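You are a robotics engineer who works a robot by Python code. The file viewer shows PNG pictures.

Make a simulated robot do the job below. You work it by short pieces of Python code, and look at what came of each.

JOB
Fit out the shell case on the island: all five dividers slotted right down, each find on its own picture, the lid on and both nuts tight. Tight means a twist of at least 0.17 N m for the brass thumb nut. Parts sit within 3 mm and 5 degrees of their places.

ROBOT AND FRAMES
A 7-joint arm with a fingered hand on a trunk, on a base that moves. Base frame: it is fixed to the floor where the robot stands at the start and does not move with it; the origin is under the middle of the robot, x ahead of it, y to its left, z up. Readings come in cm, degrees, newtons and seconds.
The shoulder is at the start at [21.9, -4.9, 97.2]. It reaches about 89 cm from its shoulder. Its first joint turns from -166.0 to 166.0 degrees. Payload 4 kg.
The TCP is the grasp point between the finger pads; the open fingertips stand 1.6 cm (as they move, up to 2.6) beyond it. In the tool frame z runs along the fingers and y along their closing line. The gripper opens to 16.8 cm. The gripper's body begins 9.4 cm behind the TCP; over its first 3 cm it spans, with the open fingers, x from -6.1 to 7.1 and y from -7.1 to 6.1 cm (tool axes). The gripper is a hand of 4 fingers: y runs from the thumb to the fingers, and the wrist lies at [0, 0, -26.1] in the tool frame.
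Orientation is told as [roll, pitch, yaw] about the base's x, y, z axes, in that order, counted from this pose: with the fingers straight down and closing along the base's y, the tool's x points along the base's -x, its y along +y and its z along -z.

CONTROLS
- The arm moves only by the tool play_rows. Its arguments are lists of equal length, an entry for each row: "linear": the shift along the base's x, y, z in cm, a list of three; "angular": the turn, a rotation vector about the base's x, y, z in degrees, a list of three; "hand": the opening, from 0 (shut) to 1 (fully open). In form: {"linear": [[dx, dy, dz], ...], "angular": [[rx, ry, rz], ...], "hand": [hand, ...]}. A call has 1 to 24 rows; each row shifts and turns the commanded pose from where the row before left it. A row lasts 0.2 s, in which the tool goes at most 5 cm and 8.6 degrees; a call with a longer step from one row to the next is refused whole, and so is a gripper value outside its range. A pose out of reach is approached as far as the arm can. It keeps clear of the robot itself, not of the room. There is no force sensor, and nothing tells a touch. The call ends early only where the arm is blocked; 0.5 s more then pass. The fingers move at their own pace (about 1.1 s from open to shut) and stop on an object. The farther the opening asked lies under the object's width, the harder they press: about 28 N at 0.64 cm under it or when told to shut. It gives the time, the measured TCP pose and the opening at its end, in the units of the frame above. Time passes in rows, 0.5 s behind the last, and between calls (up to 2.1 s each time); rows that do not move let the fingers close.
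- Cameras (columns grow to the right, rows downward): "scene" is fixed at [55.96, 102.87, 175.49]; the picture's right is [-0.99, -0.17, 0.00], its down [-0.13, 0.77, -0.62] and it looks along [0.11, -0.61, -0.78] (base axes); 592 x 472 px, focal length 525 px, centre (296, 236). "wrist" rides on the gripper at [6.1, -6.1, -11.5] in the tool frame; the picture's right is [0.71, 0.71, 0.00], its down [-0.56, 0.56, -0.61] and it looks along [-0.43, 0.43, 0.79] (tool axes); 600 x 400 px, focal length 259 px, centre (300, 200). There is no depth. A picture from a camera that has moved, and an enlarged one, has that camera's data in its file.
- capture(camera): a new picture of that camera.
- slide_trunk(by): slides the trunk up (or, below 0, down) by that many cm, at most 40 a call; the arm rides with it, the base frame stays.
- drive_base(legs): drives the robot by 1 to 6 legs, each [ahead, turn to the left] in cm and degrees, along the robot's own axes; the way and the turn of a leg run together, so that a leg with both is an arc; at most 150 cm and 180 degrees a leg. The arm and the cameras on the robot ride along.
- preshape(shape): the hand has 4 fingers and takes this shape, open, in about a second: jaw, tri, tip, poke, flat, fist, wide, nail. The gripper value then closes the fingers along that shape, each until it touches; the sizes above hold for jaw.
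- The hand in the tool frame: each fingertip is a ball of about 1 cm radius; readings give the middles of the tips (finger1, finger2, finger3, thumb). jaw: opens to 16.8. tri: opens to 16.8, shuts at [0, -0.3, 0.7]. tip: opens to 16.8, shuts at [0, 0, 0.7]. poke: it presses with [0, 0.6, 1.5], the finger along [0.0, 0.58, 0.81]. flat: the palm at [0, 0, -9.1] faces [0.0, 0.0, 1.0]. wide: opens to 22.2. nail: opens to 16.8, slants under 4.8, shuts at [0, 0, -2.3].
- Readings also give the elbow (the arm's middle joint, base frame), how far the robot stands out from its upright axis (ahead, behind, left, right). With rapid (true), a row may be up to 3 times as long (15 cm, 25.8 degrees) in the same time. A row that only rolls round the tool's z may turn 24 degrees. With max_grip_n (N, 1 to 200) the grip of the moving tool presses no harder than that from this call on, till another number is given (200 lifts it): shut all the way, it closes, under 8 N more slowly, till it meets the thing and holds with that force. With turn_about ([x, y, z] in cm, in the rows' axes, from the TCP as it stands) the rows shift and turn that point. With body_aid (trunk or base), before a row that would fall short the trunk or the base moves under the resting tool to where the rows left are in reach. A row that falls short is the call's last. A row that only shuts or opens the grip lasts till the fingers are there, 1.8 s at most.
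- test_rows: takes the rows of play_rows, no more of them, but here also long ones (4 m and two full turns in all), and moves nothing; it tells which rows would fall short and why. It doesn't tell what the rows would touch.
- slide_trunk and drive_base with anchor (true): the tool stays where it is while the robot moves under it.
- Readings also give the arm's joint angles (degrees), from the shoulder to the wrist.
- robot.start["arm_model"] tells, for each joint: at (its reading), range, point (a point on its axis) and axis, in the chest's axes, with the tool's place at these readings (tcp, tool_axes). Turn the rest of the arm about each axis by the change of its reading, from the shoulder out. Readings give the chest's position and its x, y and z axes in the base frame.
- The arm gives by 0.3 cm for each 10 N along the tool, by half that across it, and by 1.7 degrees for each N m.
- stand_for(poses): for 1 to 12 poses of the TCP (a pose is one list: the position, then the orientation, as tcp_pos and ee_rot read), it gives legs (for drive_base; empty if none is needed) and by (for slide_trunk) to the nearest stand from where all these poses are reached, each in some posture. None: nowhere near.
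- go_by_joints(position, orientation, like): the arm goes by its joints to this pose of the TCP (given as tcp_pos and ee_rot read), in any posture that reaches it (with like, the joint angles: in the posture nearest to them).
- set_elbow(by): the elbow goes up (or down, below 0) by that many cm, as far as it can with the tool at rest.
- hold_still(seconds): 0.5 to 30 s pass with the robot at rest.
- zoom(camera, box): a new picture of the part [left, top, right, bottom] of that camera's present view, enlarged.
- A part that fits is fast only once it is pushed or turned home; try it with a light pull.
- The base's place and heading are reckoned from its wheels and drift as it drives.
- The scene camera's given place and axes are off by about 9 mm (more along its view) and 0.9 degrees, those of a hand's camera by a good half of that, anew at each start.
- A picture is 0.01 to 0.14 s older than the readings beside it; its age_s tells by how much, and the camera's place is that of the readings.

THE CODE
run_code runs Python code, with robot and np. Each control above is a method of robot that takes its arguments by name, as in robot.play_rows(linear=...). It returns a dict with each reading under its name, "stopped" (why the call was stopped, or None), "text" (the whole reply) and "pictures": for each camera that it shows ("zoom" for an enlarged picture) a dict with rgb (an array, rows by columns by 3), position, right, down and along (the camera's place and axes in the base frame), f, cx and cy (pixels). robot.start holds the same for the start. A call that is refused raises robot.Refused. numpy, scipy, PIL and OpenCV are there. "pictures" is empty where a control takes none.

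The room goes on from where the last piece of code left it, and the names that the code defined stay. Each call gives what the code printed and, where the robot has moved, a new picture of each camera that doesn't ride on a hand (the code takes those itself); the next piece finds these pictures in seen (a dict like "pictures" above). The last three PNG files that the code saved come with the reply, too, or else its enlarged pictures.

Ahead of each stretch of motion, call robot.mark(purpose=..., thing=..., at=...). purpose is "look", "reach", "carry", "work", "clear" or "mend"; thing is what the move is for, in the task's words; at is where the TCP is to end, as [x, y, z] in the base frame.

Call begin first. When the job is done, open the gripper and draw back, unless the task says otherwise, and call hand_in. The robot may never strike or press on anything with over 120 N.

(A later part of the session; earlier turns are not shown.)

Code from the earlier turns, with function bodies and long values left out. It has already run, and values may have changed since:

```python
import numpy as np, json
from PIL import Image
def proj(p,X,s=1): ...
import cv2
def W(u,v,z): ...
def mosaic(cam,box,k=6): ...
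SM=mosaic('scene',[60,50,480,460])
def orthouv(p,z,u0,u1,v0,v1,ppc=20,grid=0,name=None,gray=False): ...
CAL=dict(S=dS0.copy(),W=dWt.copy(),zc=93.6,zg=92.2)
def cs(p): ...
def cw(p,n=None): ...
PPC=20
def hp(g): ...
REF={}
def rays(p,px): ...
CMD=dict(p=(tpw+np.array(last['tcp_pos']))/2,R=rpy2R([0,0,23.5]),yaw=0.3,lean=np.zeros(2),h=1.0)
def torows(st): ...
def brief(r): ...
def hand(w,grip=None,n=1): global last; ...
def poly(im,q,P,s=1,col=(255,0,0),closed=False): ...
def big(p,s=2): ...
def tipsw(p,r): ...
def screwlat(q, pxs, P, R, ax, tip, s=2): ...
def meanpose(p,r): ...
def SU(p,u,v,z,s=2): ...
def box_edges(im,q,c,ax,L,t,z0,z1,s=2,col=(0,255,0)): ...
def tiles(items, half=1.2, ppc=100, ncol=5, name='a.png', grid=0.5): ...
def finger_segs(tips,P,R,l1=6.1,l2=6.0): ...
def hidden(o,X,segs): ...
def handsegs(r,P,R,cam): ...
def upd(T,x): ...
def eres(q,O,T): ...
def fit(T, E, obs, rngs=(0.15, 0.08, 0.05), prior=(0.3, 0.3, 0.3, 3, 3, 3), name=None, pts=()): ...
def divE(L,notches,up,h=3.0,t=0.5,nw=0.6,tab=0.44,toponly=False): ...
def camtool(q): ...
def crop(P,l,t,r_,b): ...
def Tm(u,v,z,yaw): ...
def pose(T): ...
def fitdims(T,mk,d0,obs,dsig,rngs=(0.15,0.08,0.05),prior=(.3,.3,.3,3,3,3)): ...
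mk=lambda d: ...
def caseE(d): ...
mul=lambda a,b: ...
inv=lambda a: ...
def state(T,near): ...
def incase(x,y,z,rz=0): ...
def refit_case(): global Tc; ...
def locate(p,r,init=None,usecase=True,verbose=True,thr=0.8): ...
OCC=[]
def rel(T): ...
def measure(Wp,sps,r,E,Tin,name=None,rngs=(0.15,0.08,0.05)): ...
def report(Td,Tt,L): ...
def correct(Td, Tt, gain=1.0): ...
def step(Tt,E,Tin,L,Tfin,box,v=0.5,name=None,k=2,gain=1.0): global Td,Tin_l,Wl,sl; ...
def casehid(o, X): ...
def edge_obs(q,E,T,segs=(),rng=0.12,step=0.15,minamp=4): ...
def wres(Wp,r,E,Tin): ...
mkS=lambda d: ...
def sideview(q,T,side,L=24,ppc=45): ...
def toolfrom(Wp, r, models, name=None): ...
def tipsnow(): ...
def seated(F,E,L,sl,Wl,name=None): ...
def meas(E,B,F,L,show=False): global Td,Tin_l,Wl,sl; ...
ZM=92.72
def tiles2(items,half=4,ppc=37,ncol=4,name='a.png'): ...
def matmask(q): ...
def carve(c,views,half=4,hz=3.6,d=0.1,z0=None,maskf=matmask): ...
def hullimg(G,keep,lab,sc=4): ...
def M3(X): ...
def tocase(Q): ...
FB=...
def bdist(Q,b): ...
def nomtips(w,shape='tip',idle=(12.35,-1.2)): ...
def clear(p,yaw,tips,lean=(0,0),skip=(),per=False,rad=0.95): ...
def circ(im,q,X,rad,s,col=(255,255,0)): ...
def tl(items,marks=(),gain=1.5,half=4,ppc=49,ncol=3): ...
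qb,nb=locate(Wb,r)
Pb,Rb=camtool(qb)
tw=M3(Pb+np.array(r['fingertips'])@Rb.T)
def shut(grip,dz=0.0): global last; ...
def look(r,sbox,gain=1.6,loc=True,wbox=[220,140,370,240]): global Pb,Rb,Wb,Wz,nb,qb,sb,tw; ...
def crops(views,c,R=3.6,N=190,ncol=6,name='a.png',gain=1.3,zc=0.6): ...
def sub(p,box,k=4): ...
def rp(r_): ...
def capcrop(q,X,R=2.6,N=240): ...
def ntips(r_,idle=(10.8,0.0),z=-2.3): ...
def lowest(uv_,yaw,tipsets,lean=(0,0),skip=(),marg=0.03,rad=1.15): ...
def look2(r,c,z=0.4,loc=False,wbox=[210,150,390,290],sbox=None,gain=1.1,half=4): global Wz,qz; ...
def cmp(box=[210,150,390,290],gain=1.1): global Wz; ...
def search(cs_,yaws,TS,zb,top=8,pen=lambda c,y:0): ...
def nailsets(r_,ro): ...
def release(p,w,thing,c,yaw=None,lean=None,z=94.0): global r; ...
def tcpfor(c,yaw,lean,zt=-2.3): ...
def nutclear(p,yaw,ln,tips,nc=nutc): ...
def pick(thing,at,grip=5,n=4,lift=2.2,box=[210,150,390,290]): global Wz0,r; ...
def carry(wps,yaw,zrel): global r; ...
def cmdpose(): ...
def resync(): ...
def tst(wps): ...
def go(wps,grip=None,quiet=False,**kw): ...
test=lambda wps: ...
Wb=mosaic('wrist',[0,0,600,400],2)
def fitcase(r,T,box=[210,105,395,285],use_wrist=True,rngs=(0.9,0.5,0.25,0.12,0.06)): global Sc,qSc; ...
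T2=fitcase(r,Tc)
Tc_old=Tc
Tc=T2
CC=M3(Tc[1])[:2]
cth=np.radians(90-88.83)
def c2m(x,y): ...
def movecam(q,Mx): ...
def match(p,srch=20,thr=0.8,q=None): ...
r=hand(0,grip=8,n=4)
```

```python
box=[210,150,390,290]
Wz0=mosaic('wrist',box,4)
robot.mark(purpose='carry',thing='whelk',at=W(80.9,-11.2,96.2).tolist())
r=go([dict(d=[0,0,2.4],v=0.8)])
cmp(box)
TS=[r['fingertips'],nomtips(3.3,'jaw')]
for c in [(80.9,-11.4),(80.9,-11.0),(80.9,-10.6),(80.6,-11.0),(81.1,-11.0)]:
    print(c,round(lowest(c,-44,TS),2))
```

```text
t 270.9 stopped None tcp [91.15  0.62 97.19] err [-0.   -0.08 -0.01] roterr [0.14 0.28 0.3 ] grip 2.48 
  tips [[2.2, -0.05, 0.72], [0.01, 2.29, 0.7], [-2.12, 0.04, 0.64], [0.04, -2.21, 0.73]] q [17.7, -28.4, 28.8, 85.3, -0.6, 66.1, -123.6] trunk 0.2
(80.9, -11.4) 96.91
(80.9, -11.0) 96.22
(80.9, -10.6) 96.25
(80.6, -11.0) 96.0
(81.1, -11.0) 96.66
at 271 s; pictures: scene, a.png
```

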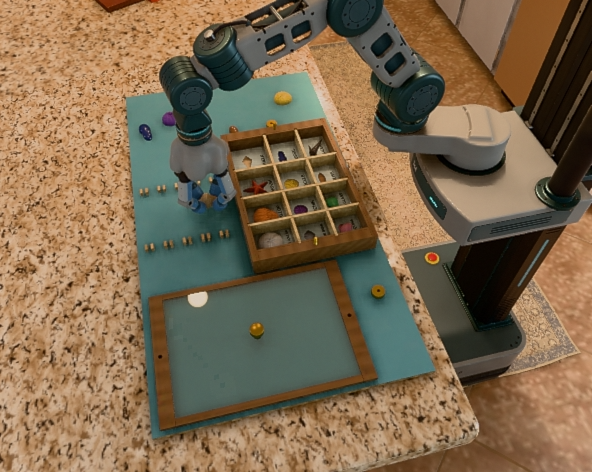

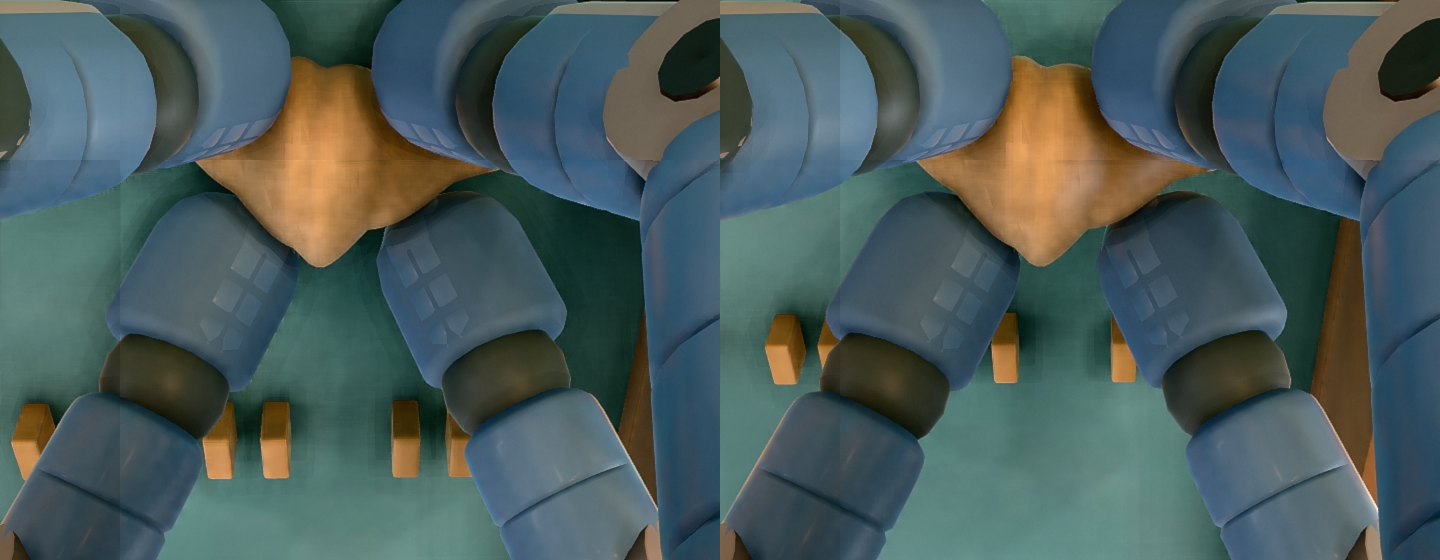

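```python
r=go([dict(p=[91.0,-0.5,99.7],yaw=36,v=2.5),dict(p=[86.5,-9,100.0],yaw=-15),dict(p=[80.95,-10.9,99.4],yaw=-44)])
look(r,None,wbox=None); Image.fromarray(cv2.resize(Wb['rgb'],(1200,660))).save('w.png')
print(clear(M3(Pb)*[1,1,0]+[0,0,96.2],-44,nomtips(3.3,'jaw'),per=True,rad=1.15))
```

```text
t 274.0 stopped None tcp [ 80.95 -10.89  99.27] err [-0.    0.01 -0.13] roterr [0.21 0.08 0.5 ] grip 2.59 
  tips [[2.11, -0.11, 0.69], [0.01, 2.29, 0.7], [-2.12, 0.04, 0.64], [0.01, -2.09, 0.57]] q [20.0, -15.3, 5.2, 114.0, -0.4, 60.9, -50.5] trunk 0.2
locate 8 144 [-0.04 -0.03  0.07 -0.1   0.02 -0.07] sd [0.026, 0.02, 0.02, 0.056, 0.088, 0.028]
tcp [ 80.87 -10.87  99.26] -cmd [-0.08  0.03 -0.14] tips [[79.26, -9.49, 98.58], [82.43, -9.2, 98.56], [82.43, -12.29, 98.61], [79.42, -12.38, 98.69]]
[('L3', 0.64), ('wall+u', 0.06), ('wall+u', 0.07), ('wall-v', 0.24)]
at 274 s; pictures: scene, w.png
```

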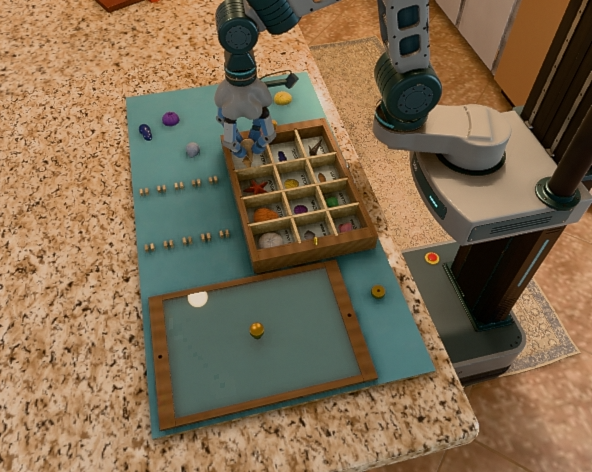

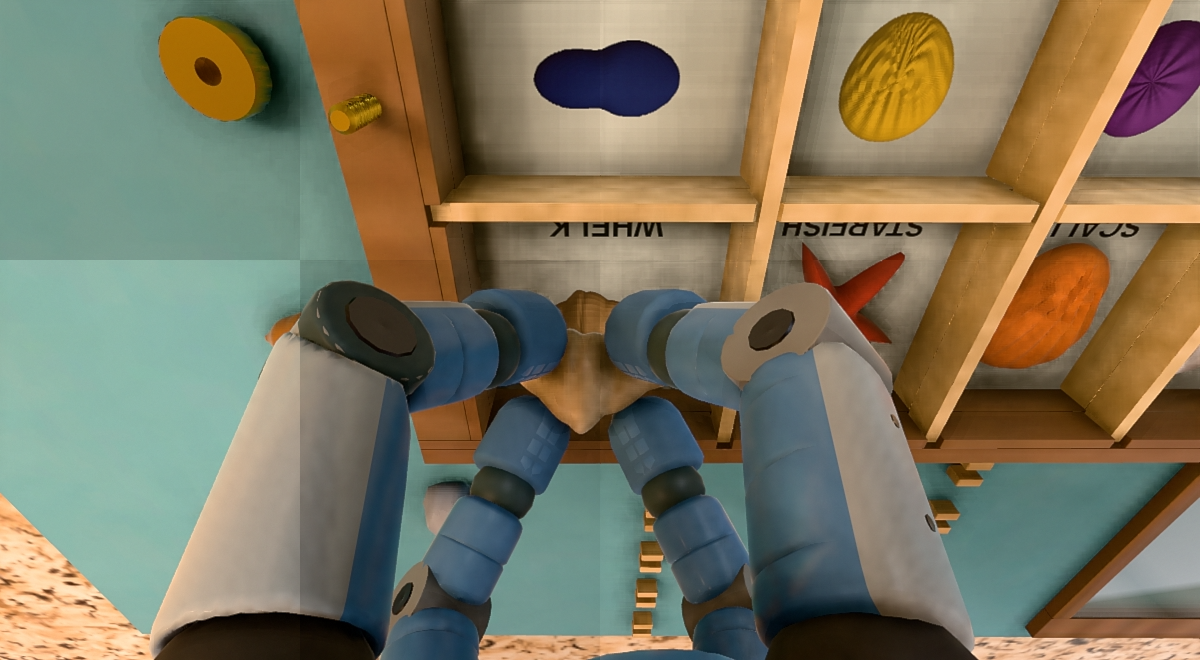

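```python
robot.mark(purpose='carry',thing='whelk',at=W(80.85,-10.98,96.3).tolist())
release([80.85,-10.98,96.3],3.3,'whelk',(81,-11),z=94.2)
```

```text
t 275.3 stopped None tcp [ 80.79 -11.05  96.24] err [-0.06 -0.07 -0.06] roterr [0.21 0.08 0.5 ] grip 2.6 
  tips [[2.11, -0.11, 0.69], [0.01, 2.29, 0.7], [-2.12, 0.04, 0.64], [0.01, -2.09, 0.57]] q [20.3, -15.4, 7.8, 117.4, -0.3, 54.8, -50.7] trunk 0.2
t 276.4 stopped None tcp [ 80.8  -11.05  96.25] err [-0.05 -0.07 -0.05] roterr [0.21 0.08 0.5 ] grip 3.27 
  tips [[2.6, 0.06, 0.76], [-0.05, 2.6, 0.74], [-2.68, 0.03, 0.57], [0.01, -2.56, 0.58]] q [20.3, -15.4, 7.8, 117.4, -0.3, 54.9, -50.7] trunk 0.2
locate 7 121 [-0.13  0.02  0.03 -0.1   0.08 -0.  ] sd [0.024, 0.018, 0.022, 0.056, 0.105, 0.037]
tcp [ 80.74 -11.04  96.22] -cmd [-0.11 -0.06 -0.08] tips [[78.9, -9.2, 95.47], [82.57, -9.18, 95.48], [82.71, -12.86, 95.64], [78.97, -12.88, 95.64]]
at 276 s; pictures: scene, a.png
```

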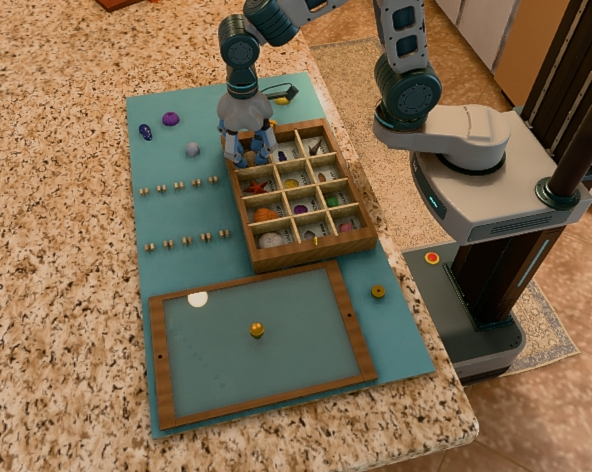

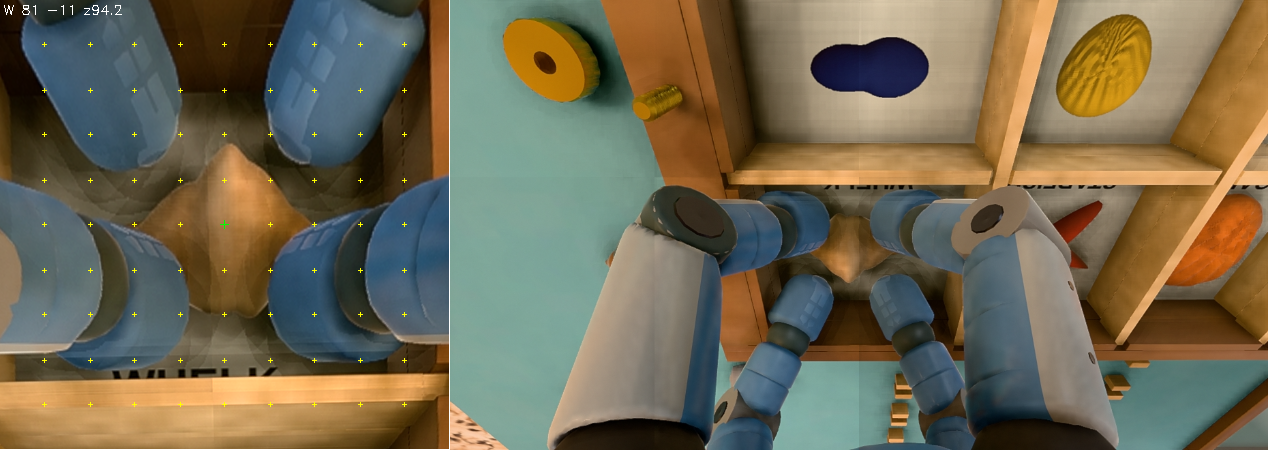

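```python
FB.pop('whelk'); FB.pop('whelk2'); FB['whelk_in']=(79.3,82.3,-13.1,-9.6,96.2); FB['whelk2_in']=(80.2,81.5,-9.6,-6.6,95.0)
for v in (-21.1,-21.5,-21.9,-22.3):
  for ln in (0,4,8):
    print(v,ln,[(w,clear([82.5,v,94.75+ln*0.03],-40,nomtips(w,'jaw'),(0,ln),skip=('olive','mat','granite'),rad=1.15)) for w in (3.0,3.6)])
for yaw in (-45,-20,0):
  for c in [(66.2,-2.1),(65.9,-2.1)]:
    print('jaw',yaw,c,round(lowest(c,yaw,[nomtips(3.6,'jaw')]),2))
for yaw in (-90,-70,-55,-45):
  for c in [(66.2,-2.1),(65.9,-2.1)]:
    print('tip',yaw,c,round(lowest(c,yaw,[nomtips(2.4,'tip')]),2))
Sz=mosaic('scene',[130,85,300,165],6); qs=cs(Sz)
Image.fromarray(np.clip(orthouv(qs,ZM+0.6,64,106,-36,-12,ppc=28,grid=2)*1.3,0,255).astype(np.uint8)).save('a.png')
```

```text
-21.1 0 [(3.0, -0.41), (3.6, -0.56)]
-21.1 4 [(3.0, -0.12), (3.6, -0.28)]
-21.1 8 [(3.0, 0.14), (3.6, -0.03)]
-21.5 0 [(3.0, -0.05), (3.6, -0.21)]
-21.5 4 [(3.0, 0.25), (3.6, 0.09)]
-21.5 8 [(3.0, 0.52), (3.6, 0.35)]
-21.9 0 [(3.0, 0.31), (3.6, 0.15)]
-21.9 4 [(3.0, 0.62), (3.6, 0.46)]
-21.9 8 [(3.0, 0.9), (3.6, 0.73)]
-22.3 0 [(3.0, 0.67), (3.6, 0.51)]
-22.3 4 [(3.0, 0.99), (3.6, 0.83)]
-22.3 8 [(3.0, 1.27), (3.6, 1.11)]
jaw -45 (66.2, -2.1) 98.06
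jaw -45 (65.9, -2.1) 97.88
jaw -20 (66.2, -2.1) 98.25
jaw -20 (65.9, -2.1) 98.44
jaw 0 (66.2, -2.1) 98.38
jaw 0 (65.9, -2.1) 98.5
tip -90 (66.2, -2.1) 98.16
tip -90 (65.9, -2.1) 98.12
tip -70 (66.2, -2.1) 98.09
tip -70 (65.9, -2.1) 97.97
tip -55 (66.2, -2.1) 97.88
tip -55 (65.9, -2.1) 97.53
tip -45 (66.2, -2.1) 97.5
tip -45 (65.9, -2.1) 97.0
at 276 s; pictures: a.png
```

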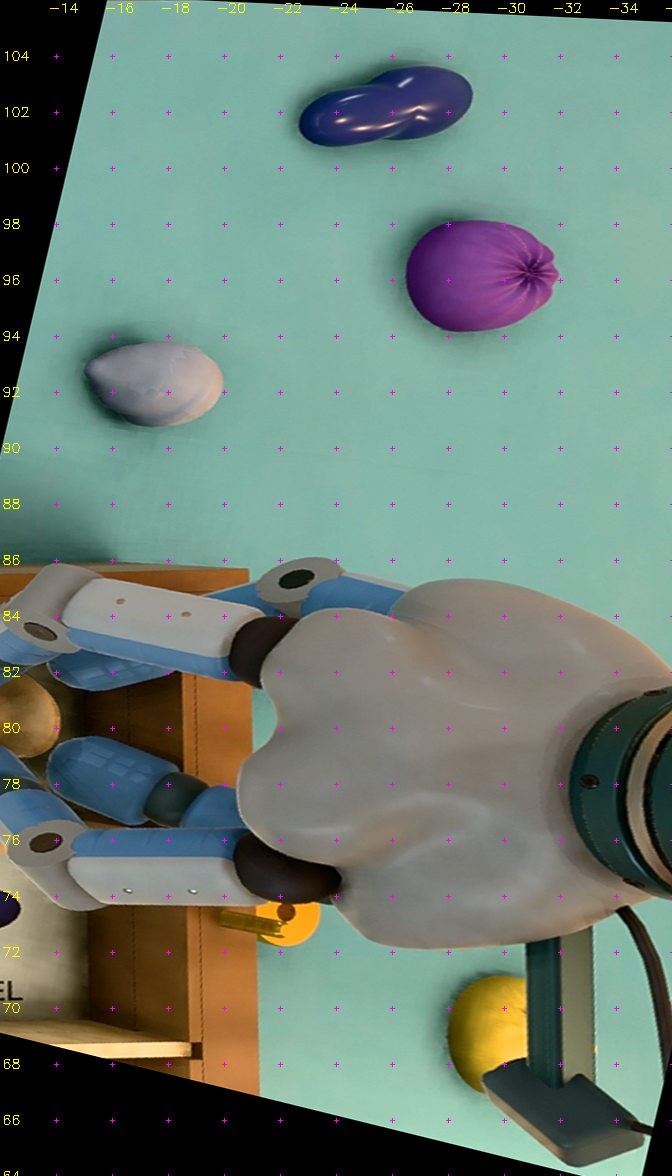

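```python
robot.mark(purpose='reach',thing='olive shell',at=W(82.5,-21.7,94.8).tolist())
r=go([dict(p=[80.85,-10.98,99.5],v=1.8),dict(p=[82.5,-21.8,99.6],yaw=-39,w=3.7,lean=(0,2)),dict(p=[82.5,-21.8,98.0],v=1.5)],grip=200)
look(r,None,wbox=None)
tl([('W',qb,ZM+0.5,82.5,-21.3),('W',qb,ZM+1.2,82.5,-21.3)],tw,ncol=2,half=5,ppc=55,gain=1.2)
Image.fromarray(cv2.resize(Wb['rgb'],(1200,660))).save('w.png')
```

```text
t 278.2 stopped None tcp [ 82.47 -21.75  97.93] err [-0.03  0.05 -0.07] roterr [0.2  0.02 0.28] grip 3.82 
  tips [[2.75, -0.01, 0.69], [-0.03, 2.83, 0.62], [-2.81, 0.0, 0.61], [-0.02, -2.71, 0.56]] q [30.3, -10.9, 15.3, 103.7, -4.3, 61.5, -66.6] trunk 0.2
locate 16 124 [-0.04 -0.13 -0.04  0.07  0.2   0.11] sd [0.025, 0.01, 0.03, 0.069, 0.076, 0.04]
tcp [ 82.42 -21.82  97.86] -cmd [-0.08 -0.02 -0.14] tips [[80.26, -20.09, 97.24], [84.21, -19.61, 97.32], [84.61, -23.55, 97.17], [80.74, -23.93, 97.22]]
at 278 s; pictures: scene, a.png, w.png
```

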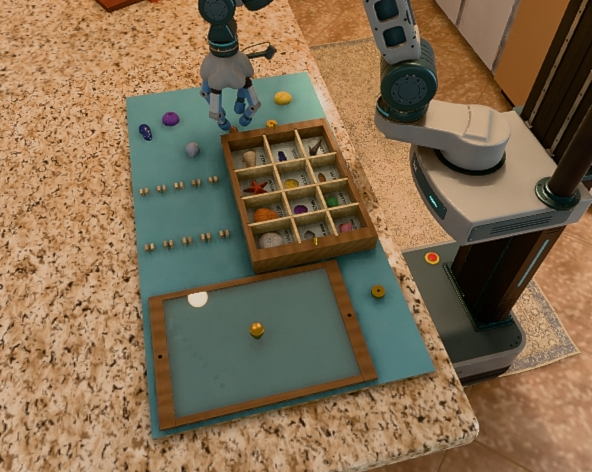

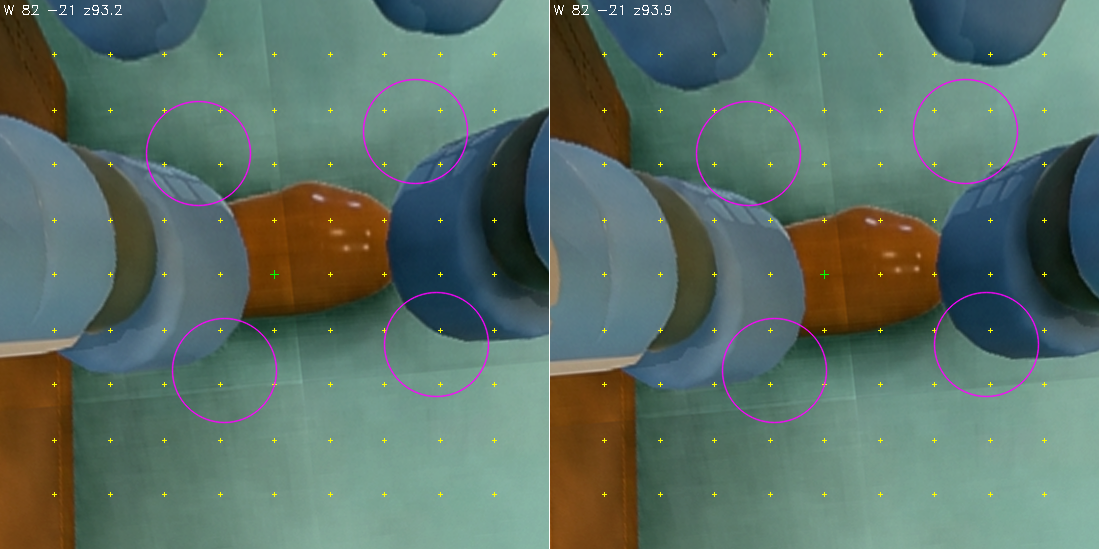

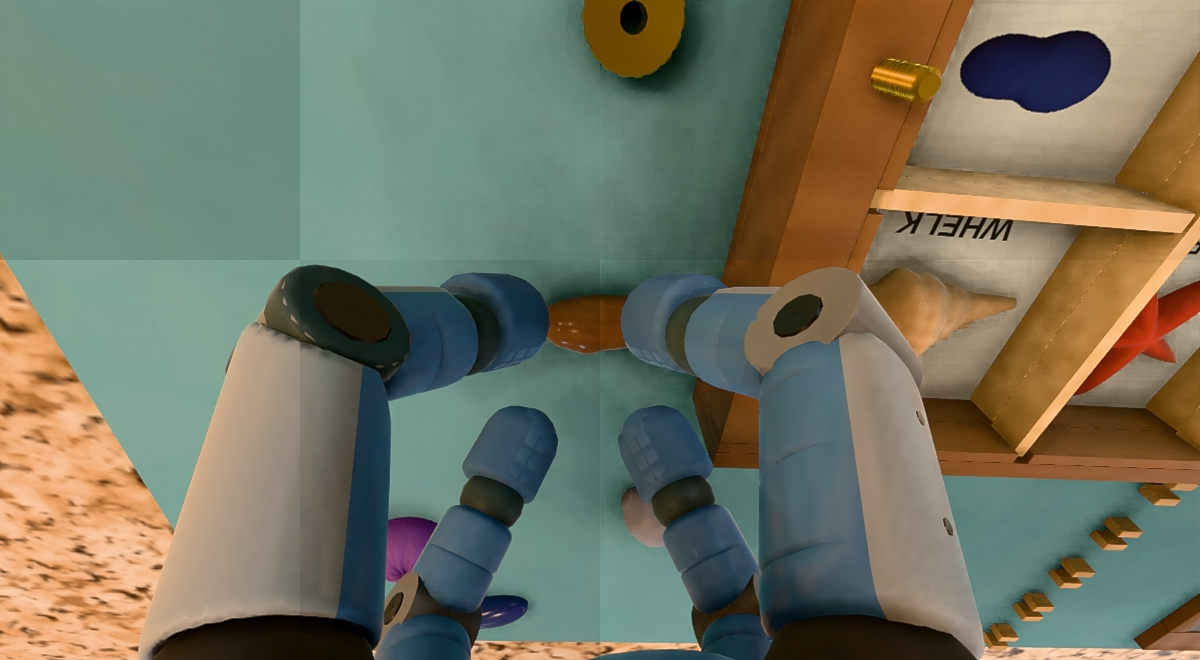

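```python
print(clear([82.45,-21.7,94.78],-39,nomtips(3.3,'jaw'),(0,2),skip=('olive','mat','granite'),rad=1.15,per=True))
robot.mark(purpose='reach',thing='olive shell',at=W(82.5,-21.65,94.8).tolist())
r=go([dict(p=[82.5,-21.7,96.6],w=3.3,v=1.2),dict(p=[82.5,-21.65,94.8],v=0.8)])
r=hand(0,grip=7,n=4)
look2(r,(82.5,-21.5),z=0.9,half=4,loc=True)
```

```text
[('wall-v', 0.63), ('wall+u', 0.15), ('wall-v', 5.08), ('nutB', 4.74)]
t 279.6 stopped None tcp [ 82.67 -21.65  94.86] err [0.17 0.   0.06] roterr [ 0.01 -0.21  0.48] grip 3.35 
  tips [[2.65, -0.02, 0.52], [0.01, 2.53, 0.69], [-2.69, -0.02, 0.75], [-0.04, -2.66, 0.64]] q [30.2, -11.3, 18.1, 106.7, -3.5, 55.6, -67.0] trunk 0.2
t 281.2 stopped None tcp [ 82.62 -21.7   94.88] err [ 0.12 -0.05  0.08] roterr [ 0.01 -0.21  0.38] grip 2.11 
  tips [[2.1, -0.02, 0.6], [-0.04, 1.93, 0.54], [-1.69, 0.02, 0.61], [-0.01, -1.82, 0.56]] q [30.3, -11.2, 18.1, 106.6, -3.6, 55.7, -67.0] trunk 0.2
locate 1 104 [-0.06 -0.   -0.05  0.03 -0.03  0.06] sd [0.025, 0.014, 0.034, 0.078, 0.108, 0.053]
tcp [ 82.45 -21.74  94.77] -cmd [-0.05 -0.09 -0.03] tips [[80.8, -20.42, 94.21], [83.69, -20.24, 94.29], [83.79, -22.76, 94.13], [81.33, -23.15, 94.16]]
at 281 s; pictures: scene, a.png
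```

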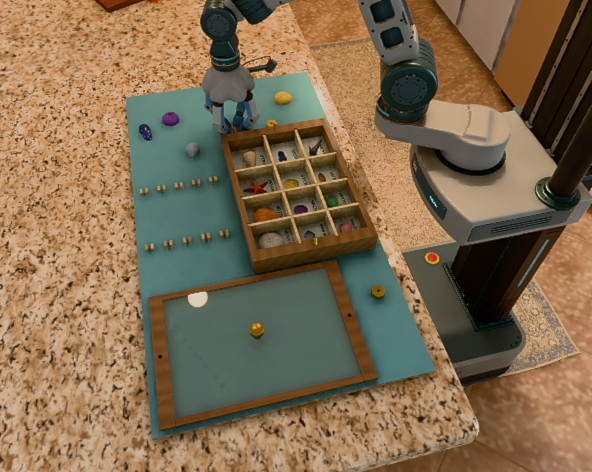

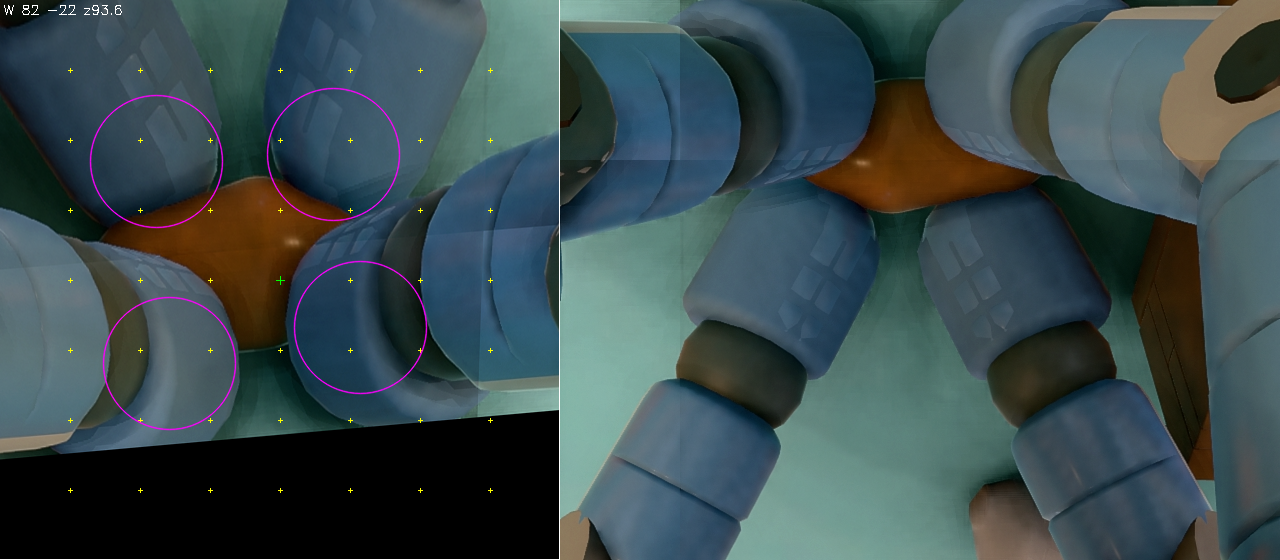

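```python
box=[210,150,390,290]
Wz0=mosaic('wrist',box,4)
robot.mark(purpose='carry',thing='olive shell',at=W(66.2,-2.6,97.0).tolist())
r=go([dict(d=[0,-0.15,2.2],v=0.8)])
cmp(box)
```

```text
t 282.5 stopped None tcp [ 82.55 -21.82  96.95] err [ 0.05 -0.02 -0.05] roterr [ 0.01 -0.21  0.38] grip 0.49 
  tips [[1.42, -0.03, 0.67], [-0.03, 1.17, 0.71], [-1.23, 0.05, 0.73], [0.01, -1.33, 0.77]] q [30.2, -11.0, 16.0, 104.9, -3.9, 59.5, -66.7] trunk 0.2
at 282 s; pictures: scene, a.png
```

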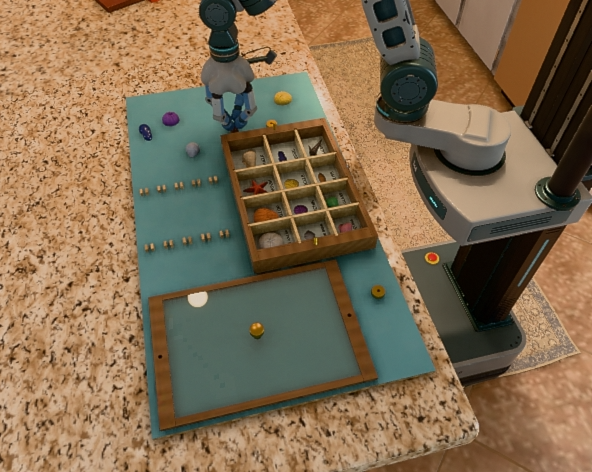

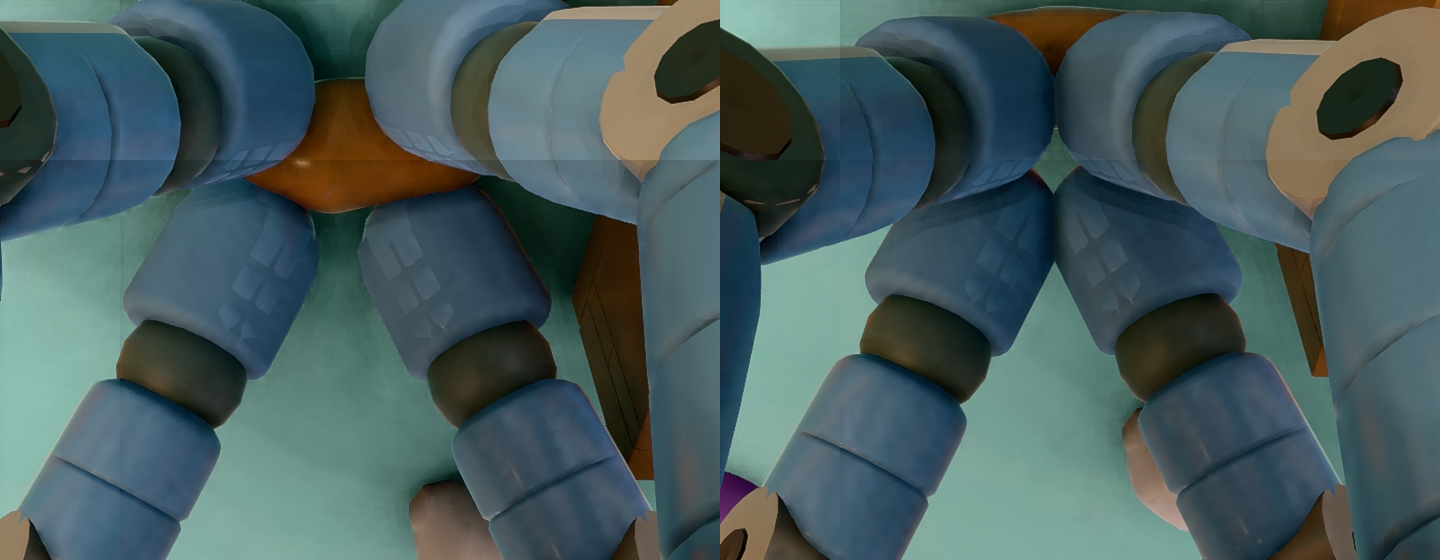

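```python
robot.mark(purpose='mend',thing='olive shell',at=W(82.4,-21.5,97.6).tolist())
r=go([dict(p=[82.4,-21.7,100.0],yaw=-58,v=1.8)])
r=robot.preshape(shape='tip'); CMD['h']=1.0; last=r; brief(r)
r=go([dict(p=[82.4,-21.5,99.8],yaw=-80,w=3.2,lean=(0,3),t=5),dict(p=[82.4,-21.5,98.4],yaw=-88,t=3)],grip=200)
look(r,None,wbox=None)
tl([('W',qb,ZM+0.5,82.5,-21.3),('W',qb,94.5,81,-10)],tw,ncol=2,half=5,ppc=55,gain=1.2)
Image.fromarray(cv2.resize(Wb['rgb'],(1200,660))).save('w.png')
```

```text
t 283.8 stopped None tcp [ 82.36 -21.82  99.99] err [-0.04 -0.12 -0.01] roterr [ 0.22 -0.15  0.48] grip 0.02 
  tips [[1.09, -0.02, 0.78], [-0.02, 0.92, 0.76], [-1.01, -0.01, 0.91], [-0.04, -0.9, 0.83]] q [27.5, -6.8, 13.2, 102.4, -4.9, 64.9, -48.3] trunk 0.2
t 284.7 stopped None tcp [ 82.34 -21.83 100.  ] err [-0.06 -0.13  0.  ] roterr [ 0.16 -0.06  0.48] grip 16.8 
  tips [[11.48, 0.01, -0.5], [0.0, 8.96, 0.77], [-11.77, 0.0, -0.8], [0.01, -8.8, 0.86]] q [27.5, -6.8, 13.2, 102.4, -4.9, 64.9, -48.4] trunk 0.2
t 287.0 stopped None tcp [ 82.43 -21.51  98.49] err [ 0.03 -0.01  0.09] roterr [ 0.2   0.01 -0.  ] grip 3.5 
  tips [[12.41, -0.05, -1.33], [-0.06, 2.54, 0.55], [-12.42, 0.01, -1.18], [0.06, -2.33, 0.56]] q [23.3, -0.2, 14.2, 104.4, -6.2, 62.4, -19.3] trunk 0.2
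locate 4 127 [ 0.02 -0.16  0.03  0.04  0.06  0.05] sd [0.016, 0.023, 0.024, 0.1, 0.066, 0.023]
tcp [ 82.21 -21.53  98.34] -cmd [-0.19 -0.03 -0.06] tips [[81.7, -9.22, 100.35], [84.76, -21.47, 97.8], [82.68, -33.99, 98.84], [79.89, -21.53, 97.77]]
at 287 s; pictures: scene, a.png, w.png
```

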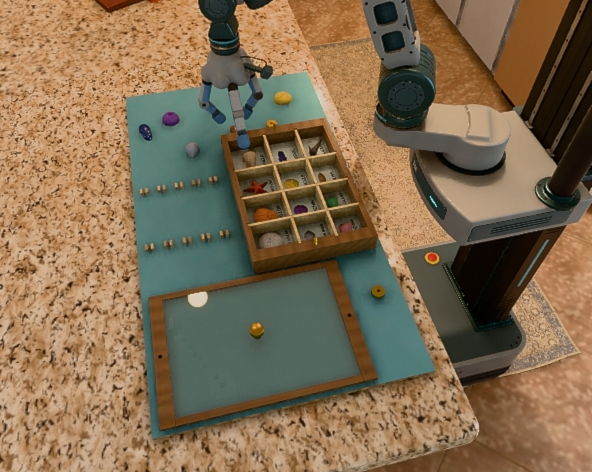

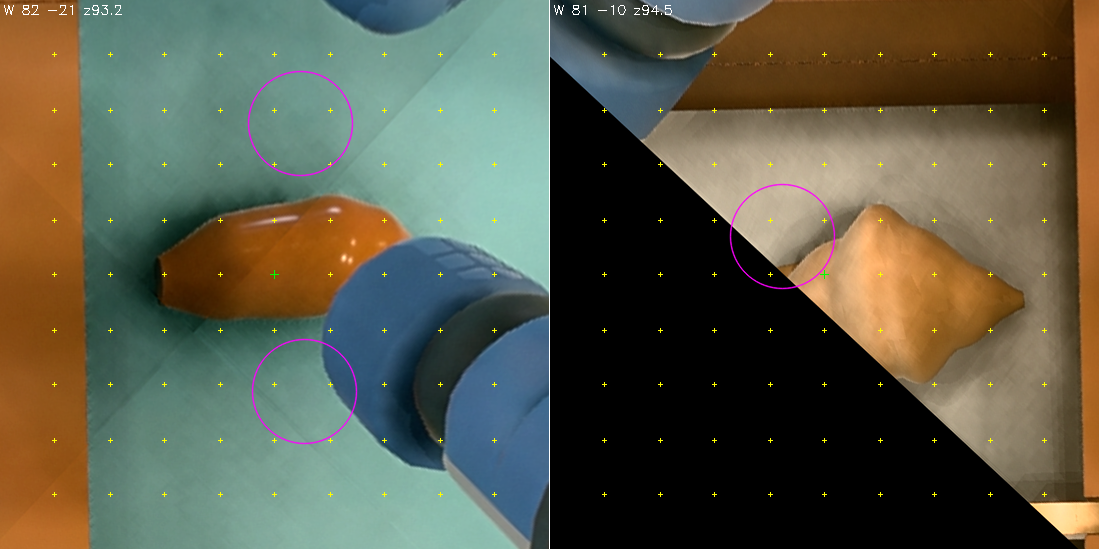

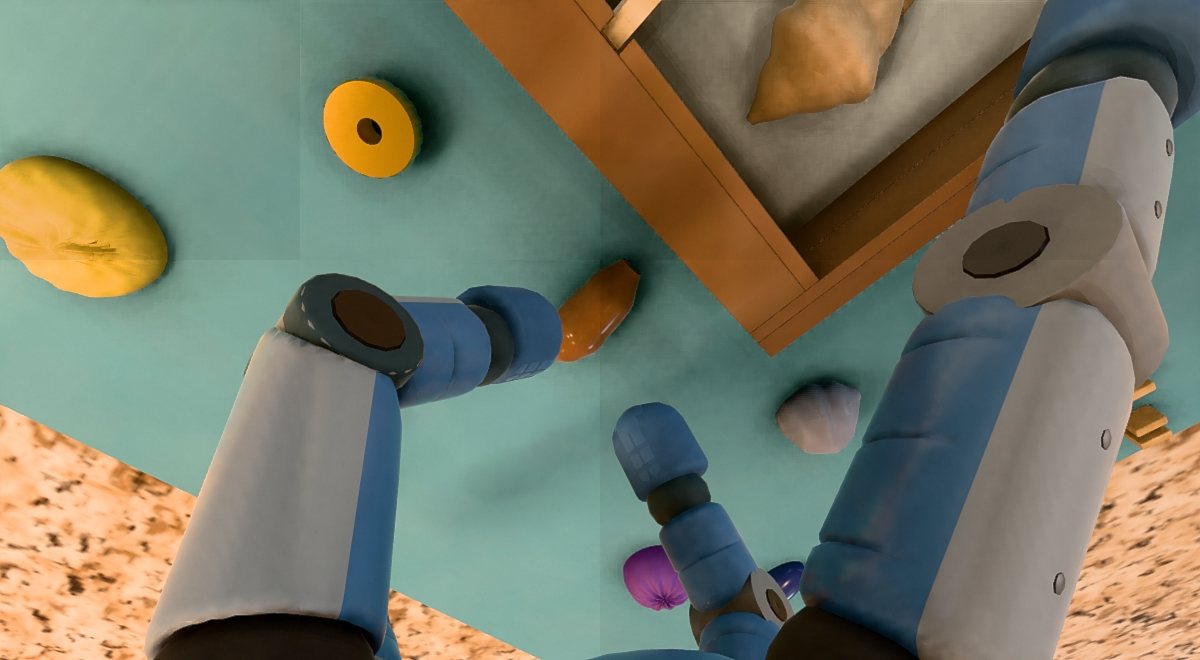

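```python
robot.mark(purpose='reach',thing='olive shell',at=W(82.33,-21.5,94.7).tolist())
r=go([dict(p=[82.33,-21.5,96.2],yaw=-87.5,lean=(0,5),v=1.2),dict(p=[82.33,-21.5,94.7],v=0.7)])
r=go([dict(w=2.2,t=1),dict(w=1.15,t=1)])
look2(r,(82.3,-21.5),z=0.7,half=4,loc=True)
```

```text
t 288.3 stopped None tcp [ 82.35 -21.55  94.83] err [ 0.02 -0.05  0.13] roterr [ 0.01 -0.08  0.18] grip 3.24 
  tips [[12.41, -0.05, -1.33], [-0.06, 2.54, 0.55], [-12.39, 0.01, -1.32], [0.06, -2.5, 0.68]] q [24.1, 0.3, 18.2, 107.0, -8.2, 56.5, -20.0] trunk 0.2
t 289.6 stopped None tcp [ 82.43 -21.62  95.03] err [ 0.1  -0.12  0.33] roterr [-0.18 -0.39  0.26] grip 2.24 
  tips [[11.15, 0.04, -0.42], [0.06, 0.91, 0.11], [-11.0, 0.0, -0.24], [0.0, -1.12, 0.24]] q [24.0, 0.3, 18.0, 106.7, -8.4, 56.7, -19.8] trunk 0.2
locate 6 94 [-0.04  0.01 -0.14  0.16 -0.02  0.05] sd [0.014, 0.023, 0.027, 0.131, 0.067, 0.024]
tcp [ 82.26 -21.52  94.94] -cmd [-0.07 -0.02  0.24] tips [[81.75, -10.46, 96.31], [83.17, -21.4, 94.84], [82.8, -32.48, 94.23], [81.14, -21.55, 94.68]]
at 290 s; pictures: scene, a.png
```

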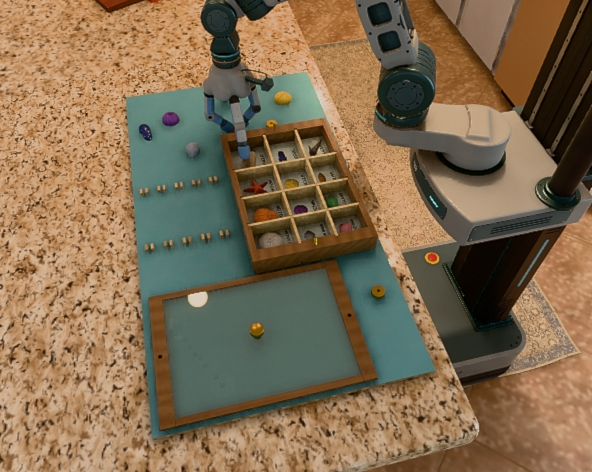

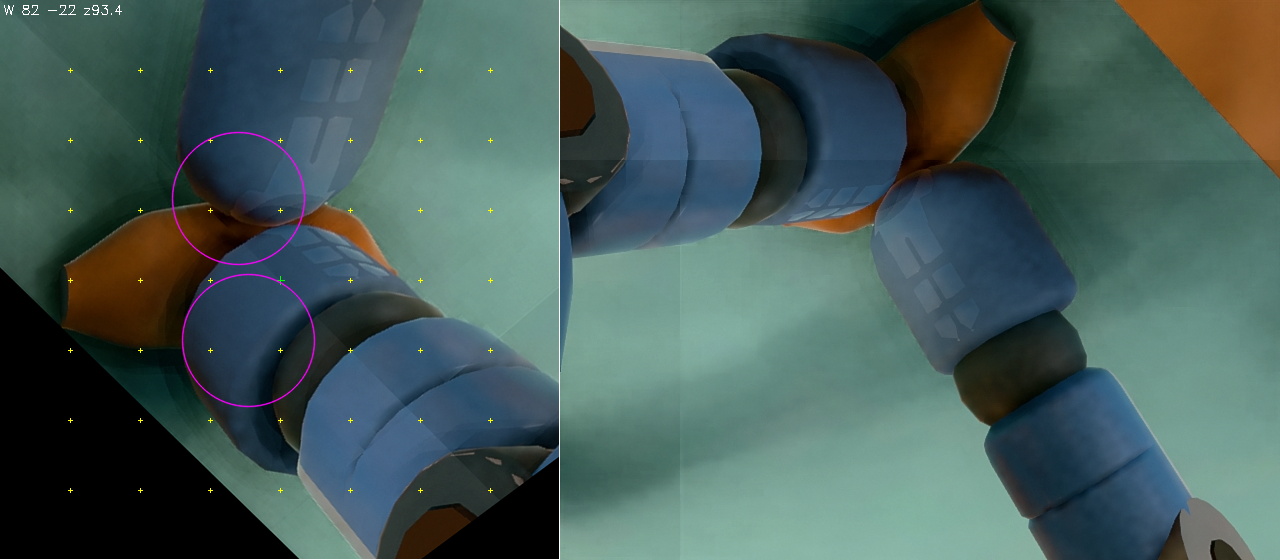

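```python
robot.mark(purpose='mend',thing='olive shell',at=W(82.33,-21.5,94.45).tolist())
r=hand(2.9,n=1)
r=go([dict(p=[82.33,-21.5,94.45],yaw=-89,t=2)])
look2(r,(82.3,-21.5),z=0.7,half=4,loc=True)
Image.fromarray(cv2.resize(Wb['rgb'],(1200,660))).save('w.png')
```

```text
t 290.6 stopped None tcp [ 82.31 -21.37  94.77] err [-0.02  0.13  0.07] roterr [-0.09 -0.09  0.18] grip 2.93 
  tips [[12.46, -0.03, -1.26], [-0.05, 2.43, 0.72], [-12.41, 0.0, -1.28], [-0.06, -2.41, 0.61]] q [24.0, 0.3, 18.2, 107.0, -8.2, 56.4, -20.0] trunk 0.2
t 291.4 stopped None tcp [ 82.39 -21.54  94.54] err [ 0.06 -0.04  0.09] roterr [-0.19 -0.22  0.38] grip 3.07 
  tips [[12.46, -0.03, -1.26], [0.0, 2.39, 0.56], [-12.41, 0.0, -1.28], [-0.06, -2.41, 0.61]] q [23.8, 0.5, 18.4, 106.9, -8.0, 56.2, -18.9] trunk 0.2
locate 6 90 [-0.06 -0.03 -0.17  0.02 -0.03  0.1 ] sd [0.013, 0.017, 0.027, 0.099, 0.064, 0.02]
tcp [ 82.26 -21.56  94.58] -cmd [-0.07 -0.06  0.13] tips [[81.88, -9.25, 96.86], [84.65, -21.45, 94.04], [82.6, -34.03, 94.83], [79.86, -21.64, 93.95]]
at 291 s; pictures: scene, a.png, w.png
```

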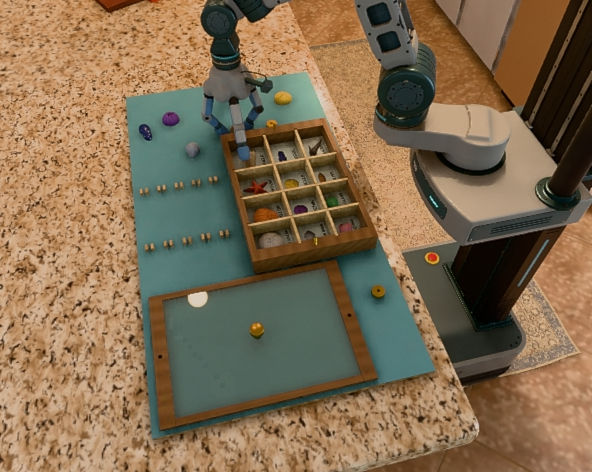

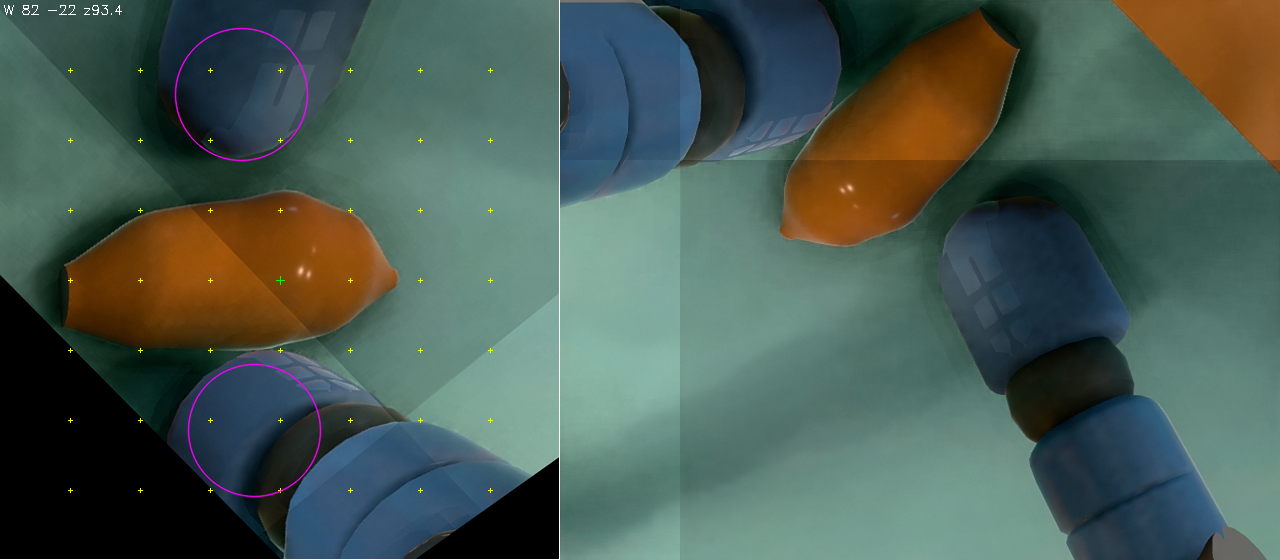

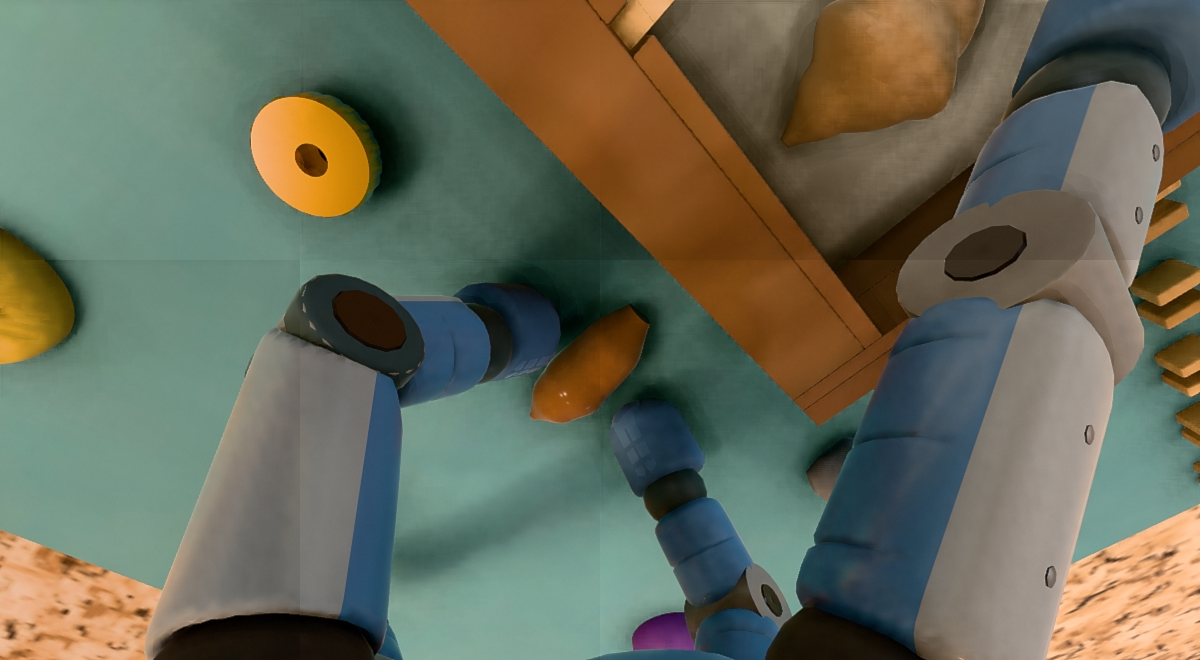

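```python
r=go([dict(p=[82.15,-21.45,94.42],t=1)])
r=hand(0,grip=4,n=4)
look2(r,(82.3,-21.5),z=0.7,half=4,loc=True)
```

```text
t 292.1 stopped None tcp [ 82.2  -21.58  94.68] err [ 0.05 -0.13  0.26] roterr [-0.39 -0.32  0.57] grip 2.81 
  tips [[12.46, -0.03, -1.26], [0.02, 2.47, 0.77], [-12.41, 0.0, -1.28], [0.01, -2.29, 0.61]] q [23.9, 0.5, 17.9, 107.5, -7.9, 55.9, -19.0] trunk 0.2
t 293.4 stopped None tcp [ 82.17 -21.58  94.68] err [ 0.02 -0.13  0.26] roterr [-0.29 -0.52  0.45] grip 1.3 
  tips [[11.7, 0.0, -0.55], [0.01, 1.67, 0.65], [-11.72, 0.01, -0.75], [-0.06, -1.56, 0.64]] q [23.9, 0.5, 17.9, 107.6, -7.9, 55.8, -19.0] trunk 0.2
locate 5 88 [-0.05 -0.11 -0.05  0.06 -0.06  0.04] sd [0.013, 0.02, 0.029, 0.114, 0.062, 0.024]
tcp [ 82.1  -21.57  94.63] -cmd [-0.05 -0.12  0.21] tips [[81.8, -9.95, 96.13], [83.78, -21.46, 94.0], [82.41, -33.3, 94.43], [80.55, -21.61, 93.97]]
at 293 s; pictures: scene, a.png
```

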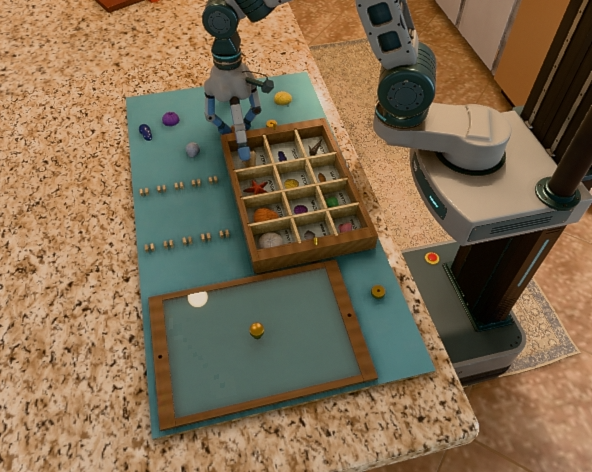

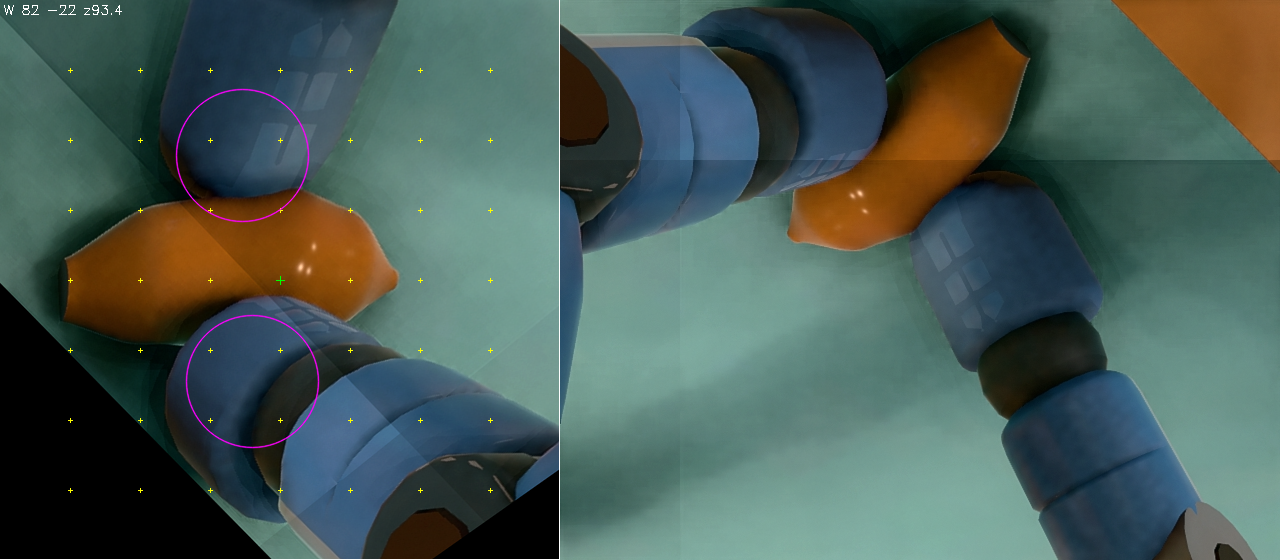

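```python
box=[210,150,390,290]
Wz0=mosaic('wrist',box,4)
robot.mark(purpose='carry',thing='olive shell',at=W(66.0,-2.1,97.2).tolist())
r=go([dict(d=[0,0,0.5],t=1),dict(d=[0,0,1.6],v=0.8)])
cmp(box)
```

```text
t 294.5 stopped None tcp [ 82.11 -21.33  96.45] err [-0.04  0.12 -0.07] roterr [-0.19 -0.32  0.37] grip 1.18 
  tips [[10.76, -0.04, 0.0], [0.01, 1.67, 0.65], [-10.64, 0.0, -0.05], [-0.06, -1.56, 0.64]] q [23.8, 0.7, 16.1, 106.2, -8.8, 59.1, -18.1] trunk 0.2
at 295 s; pictures: scene, a.png
```

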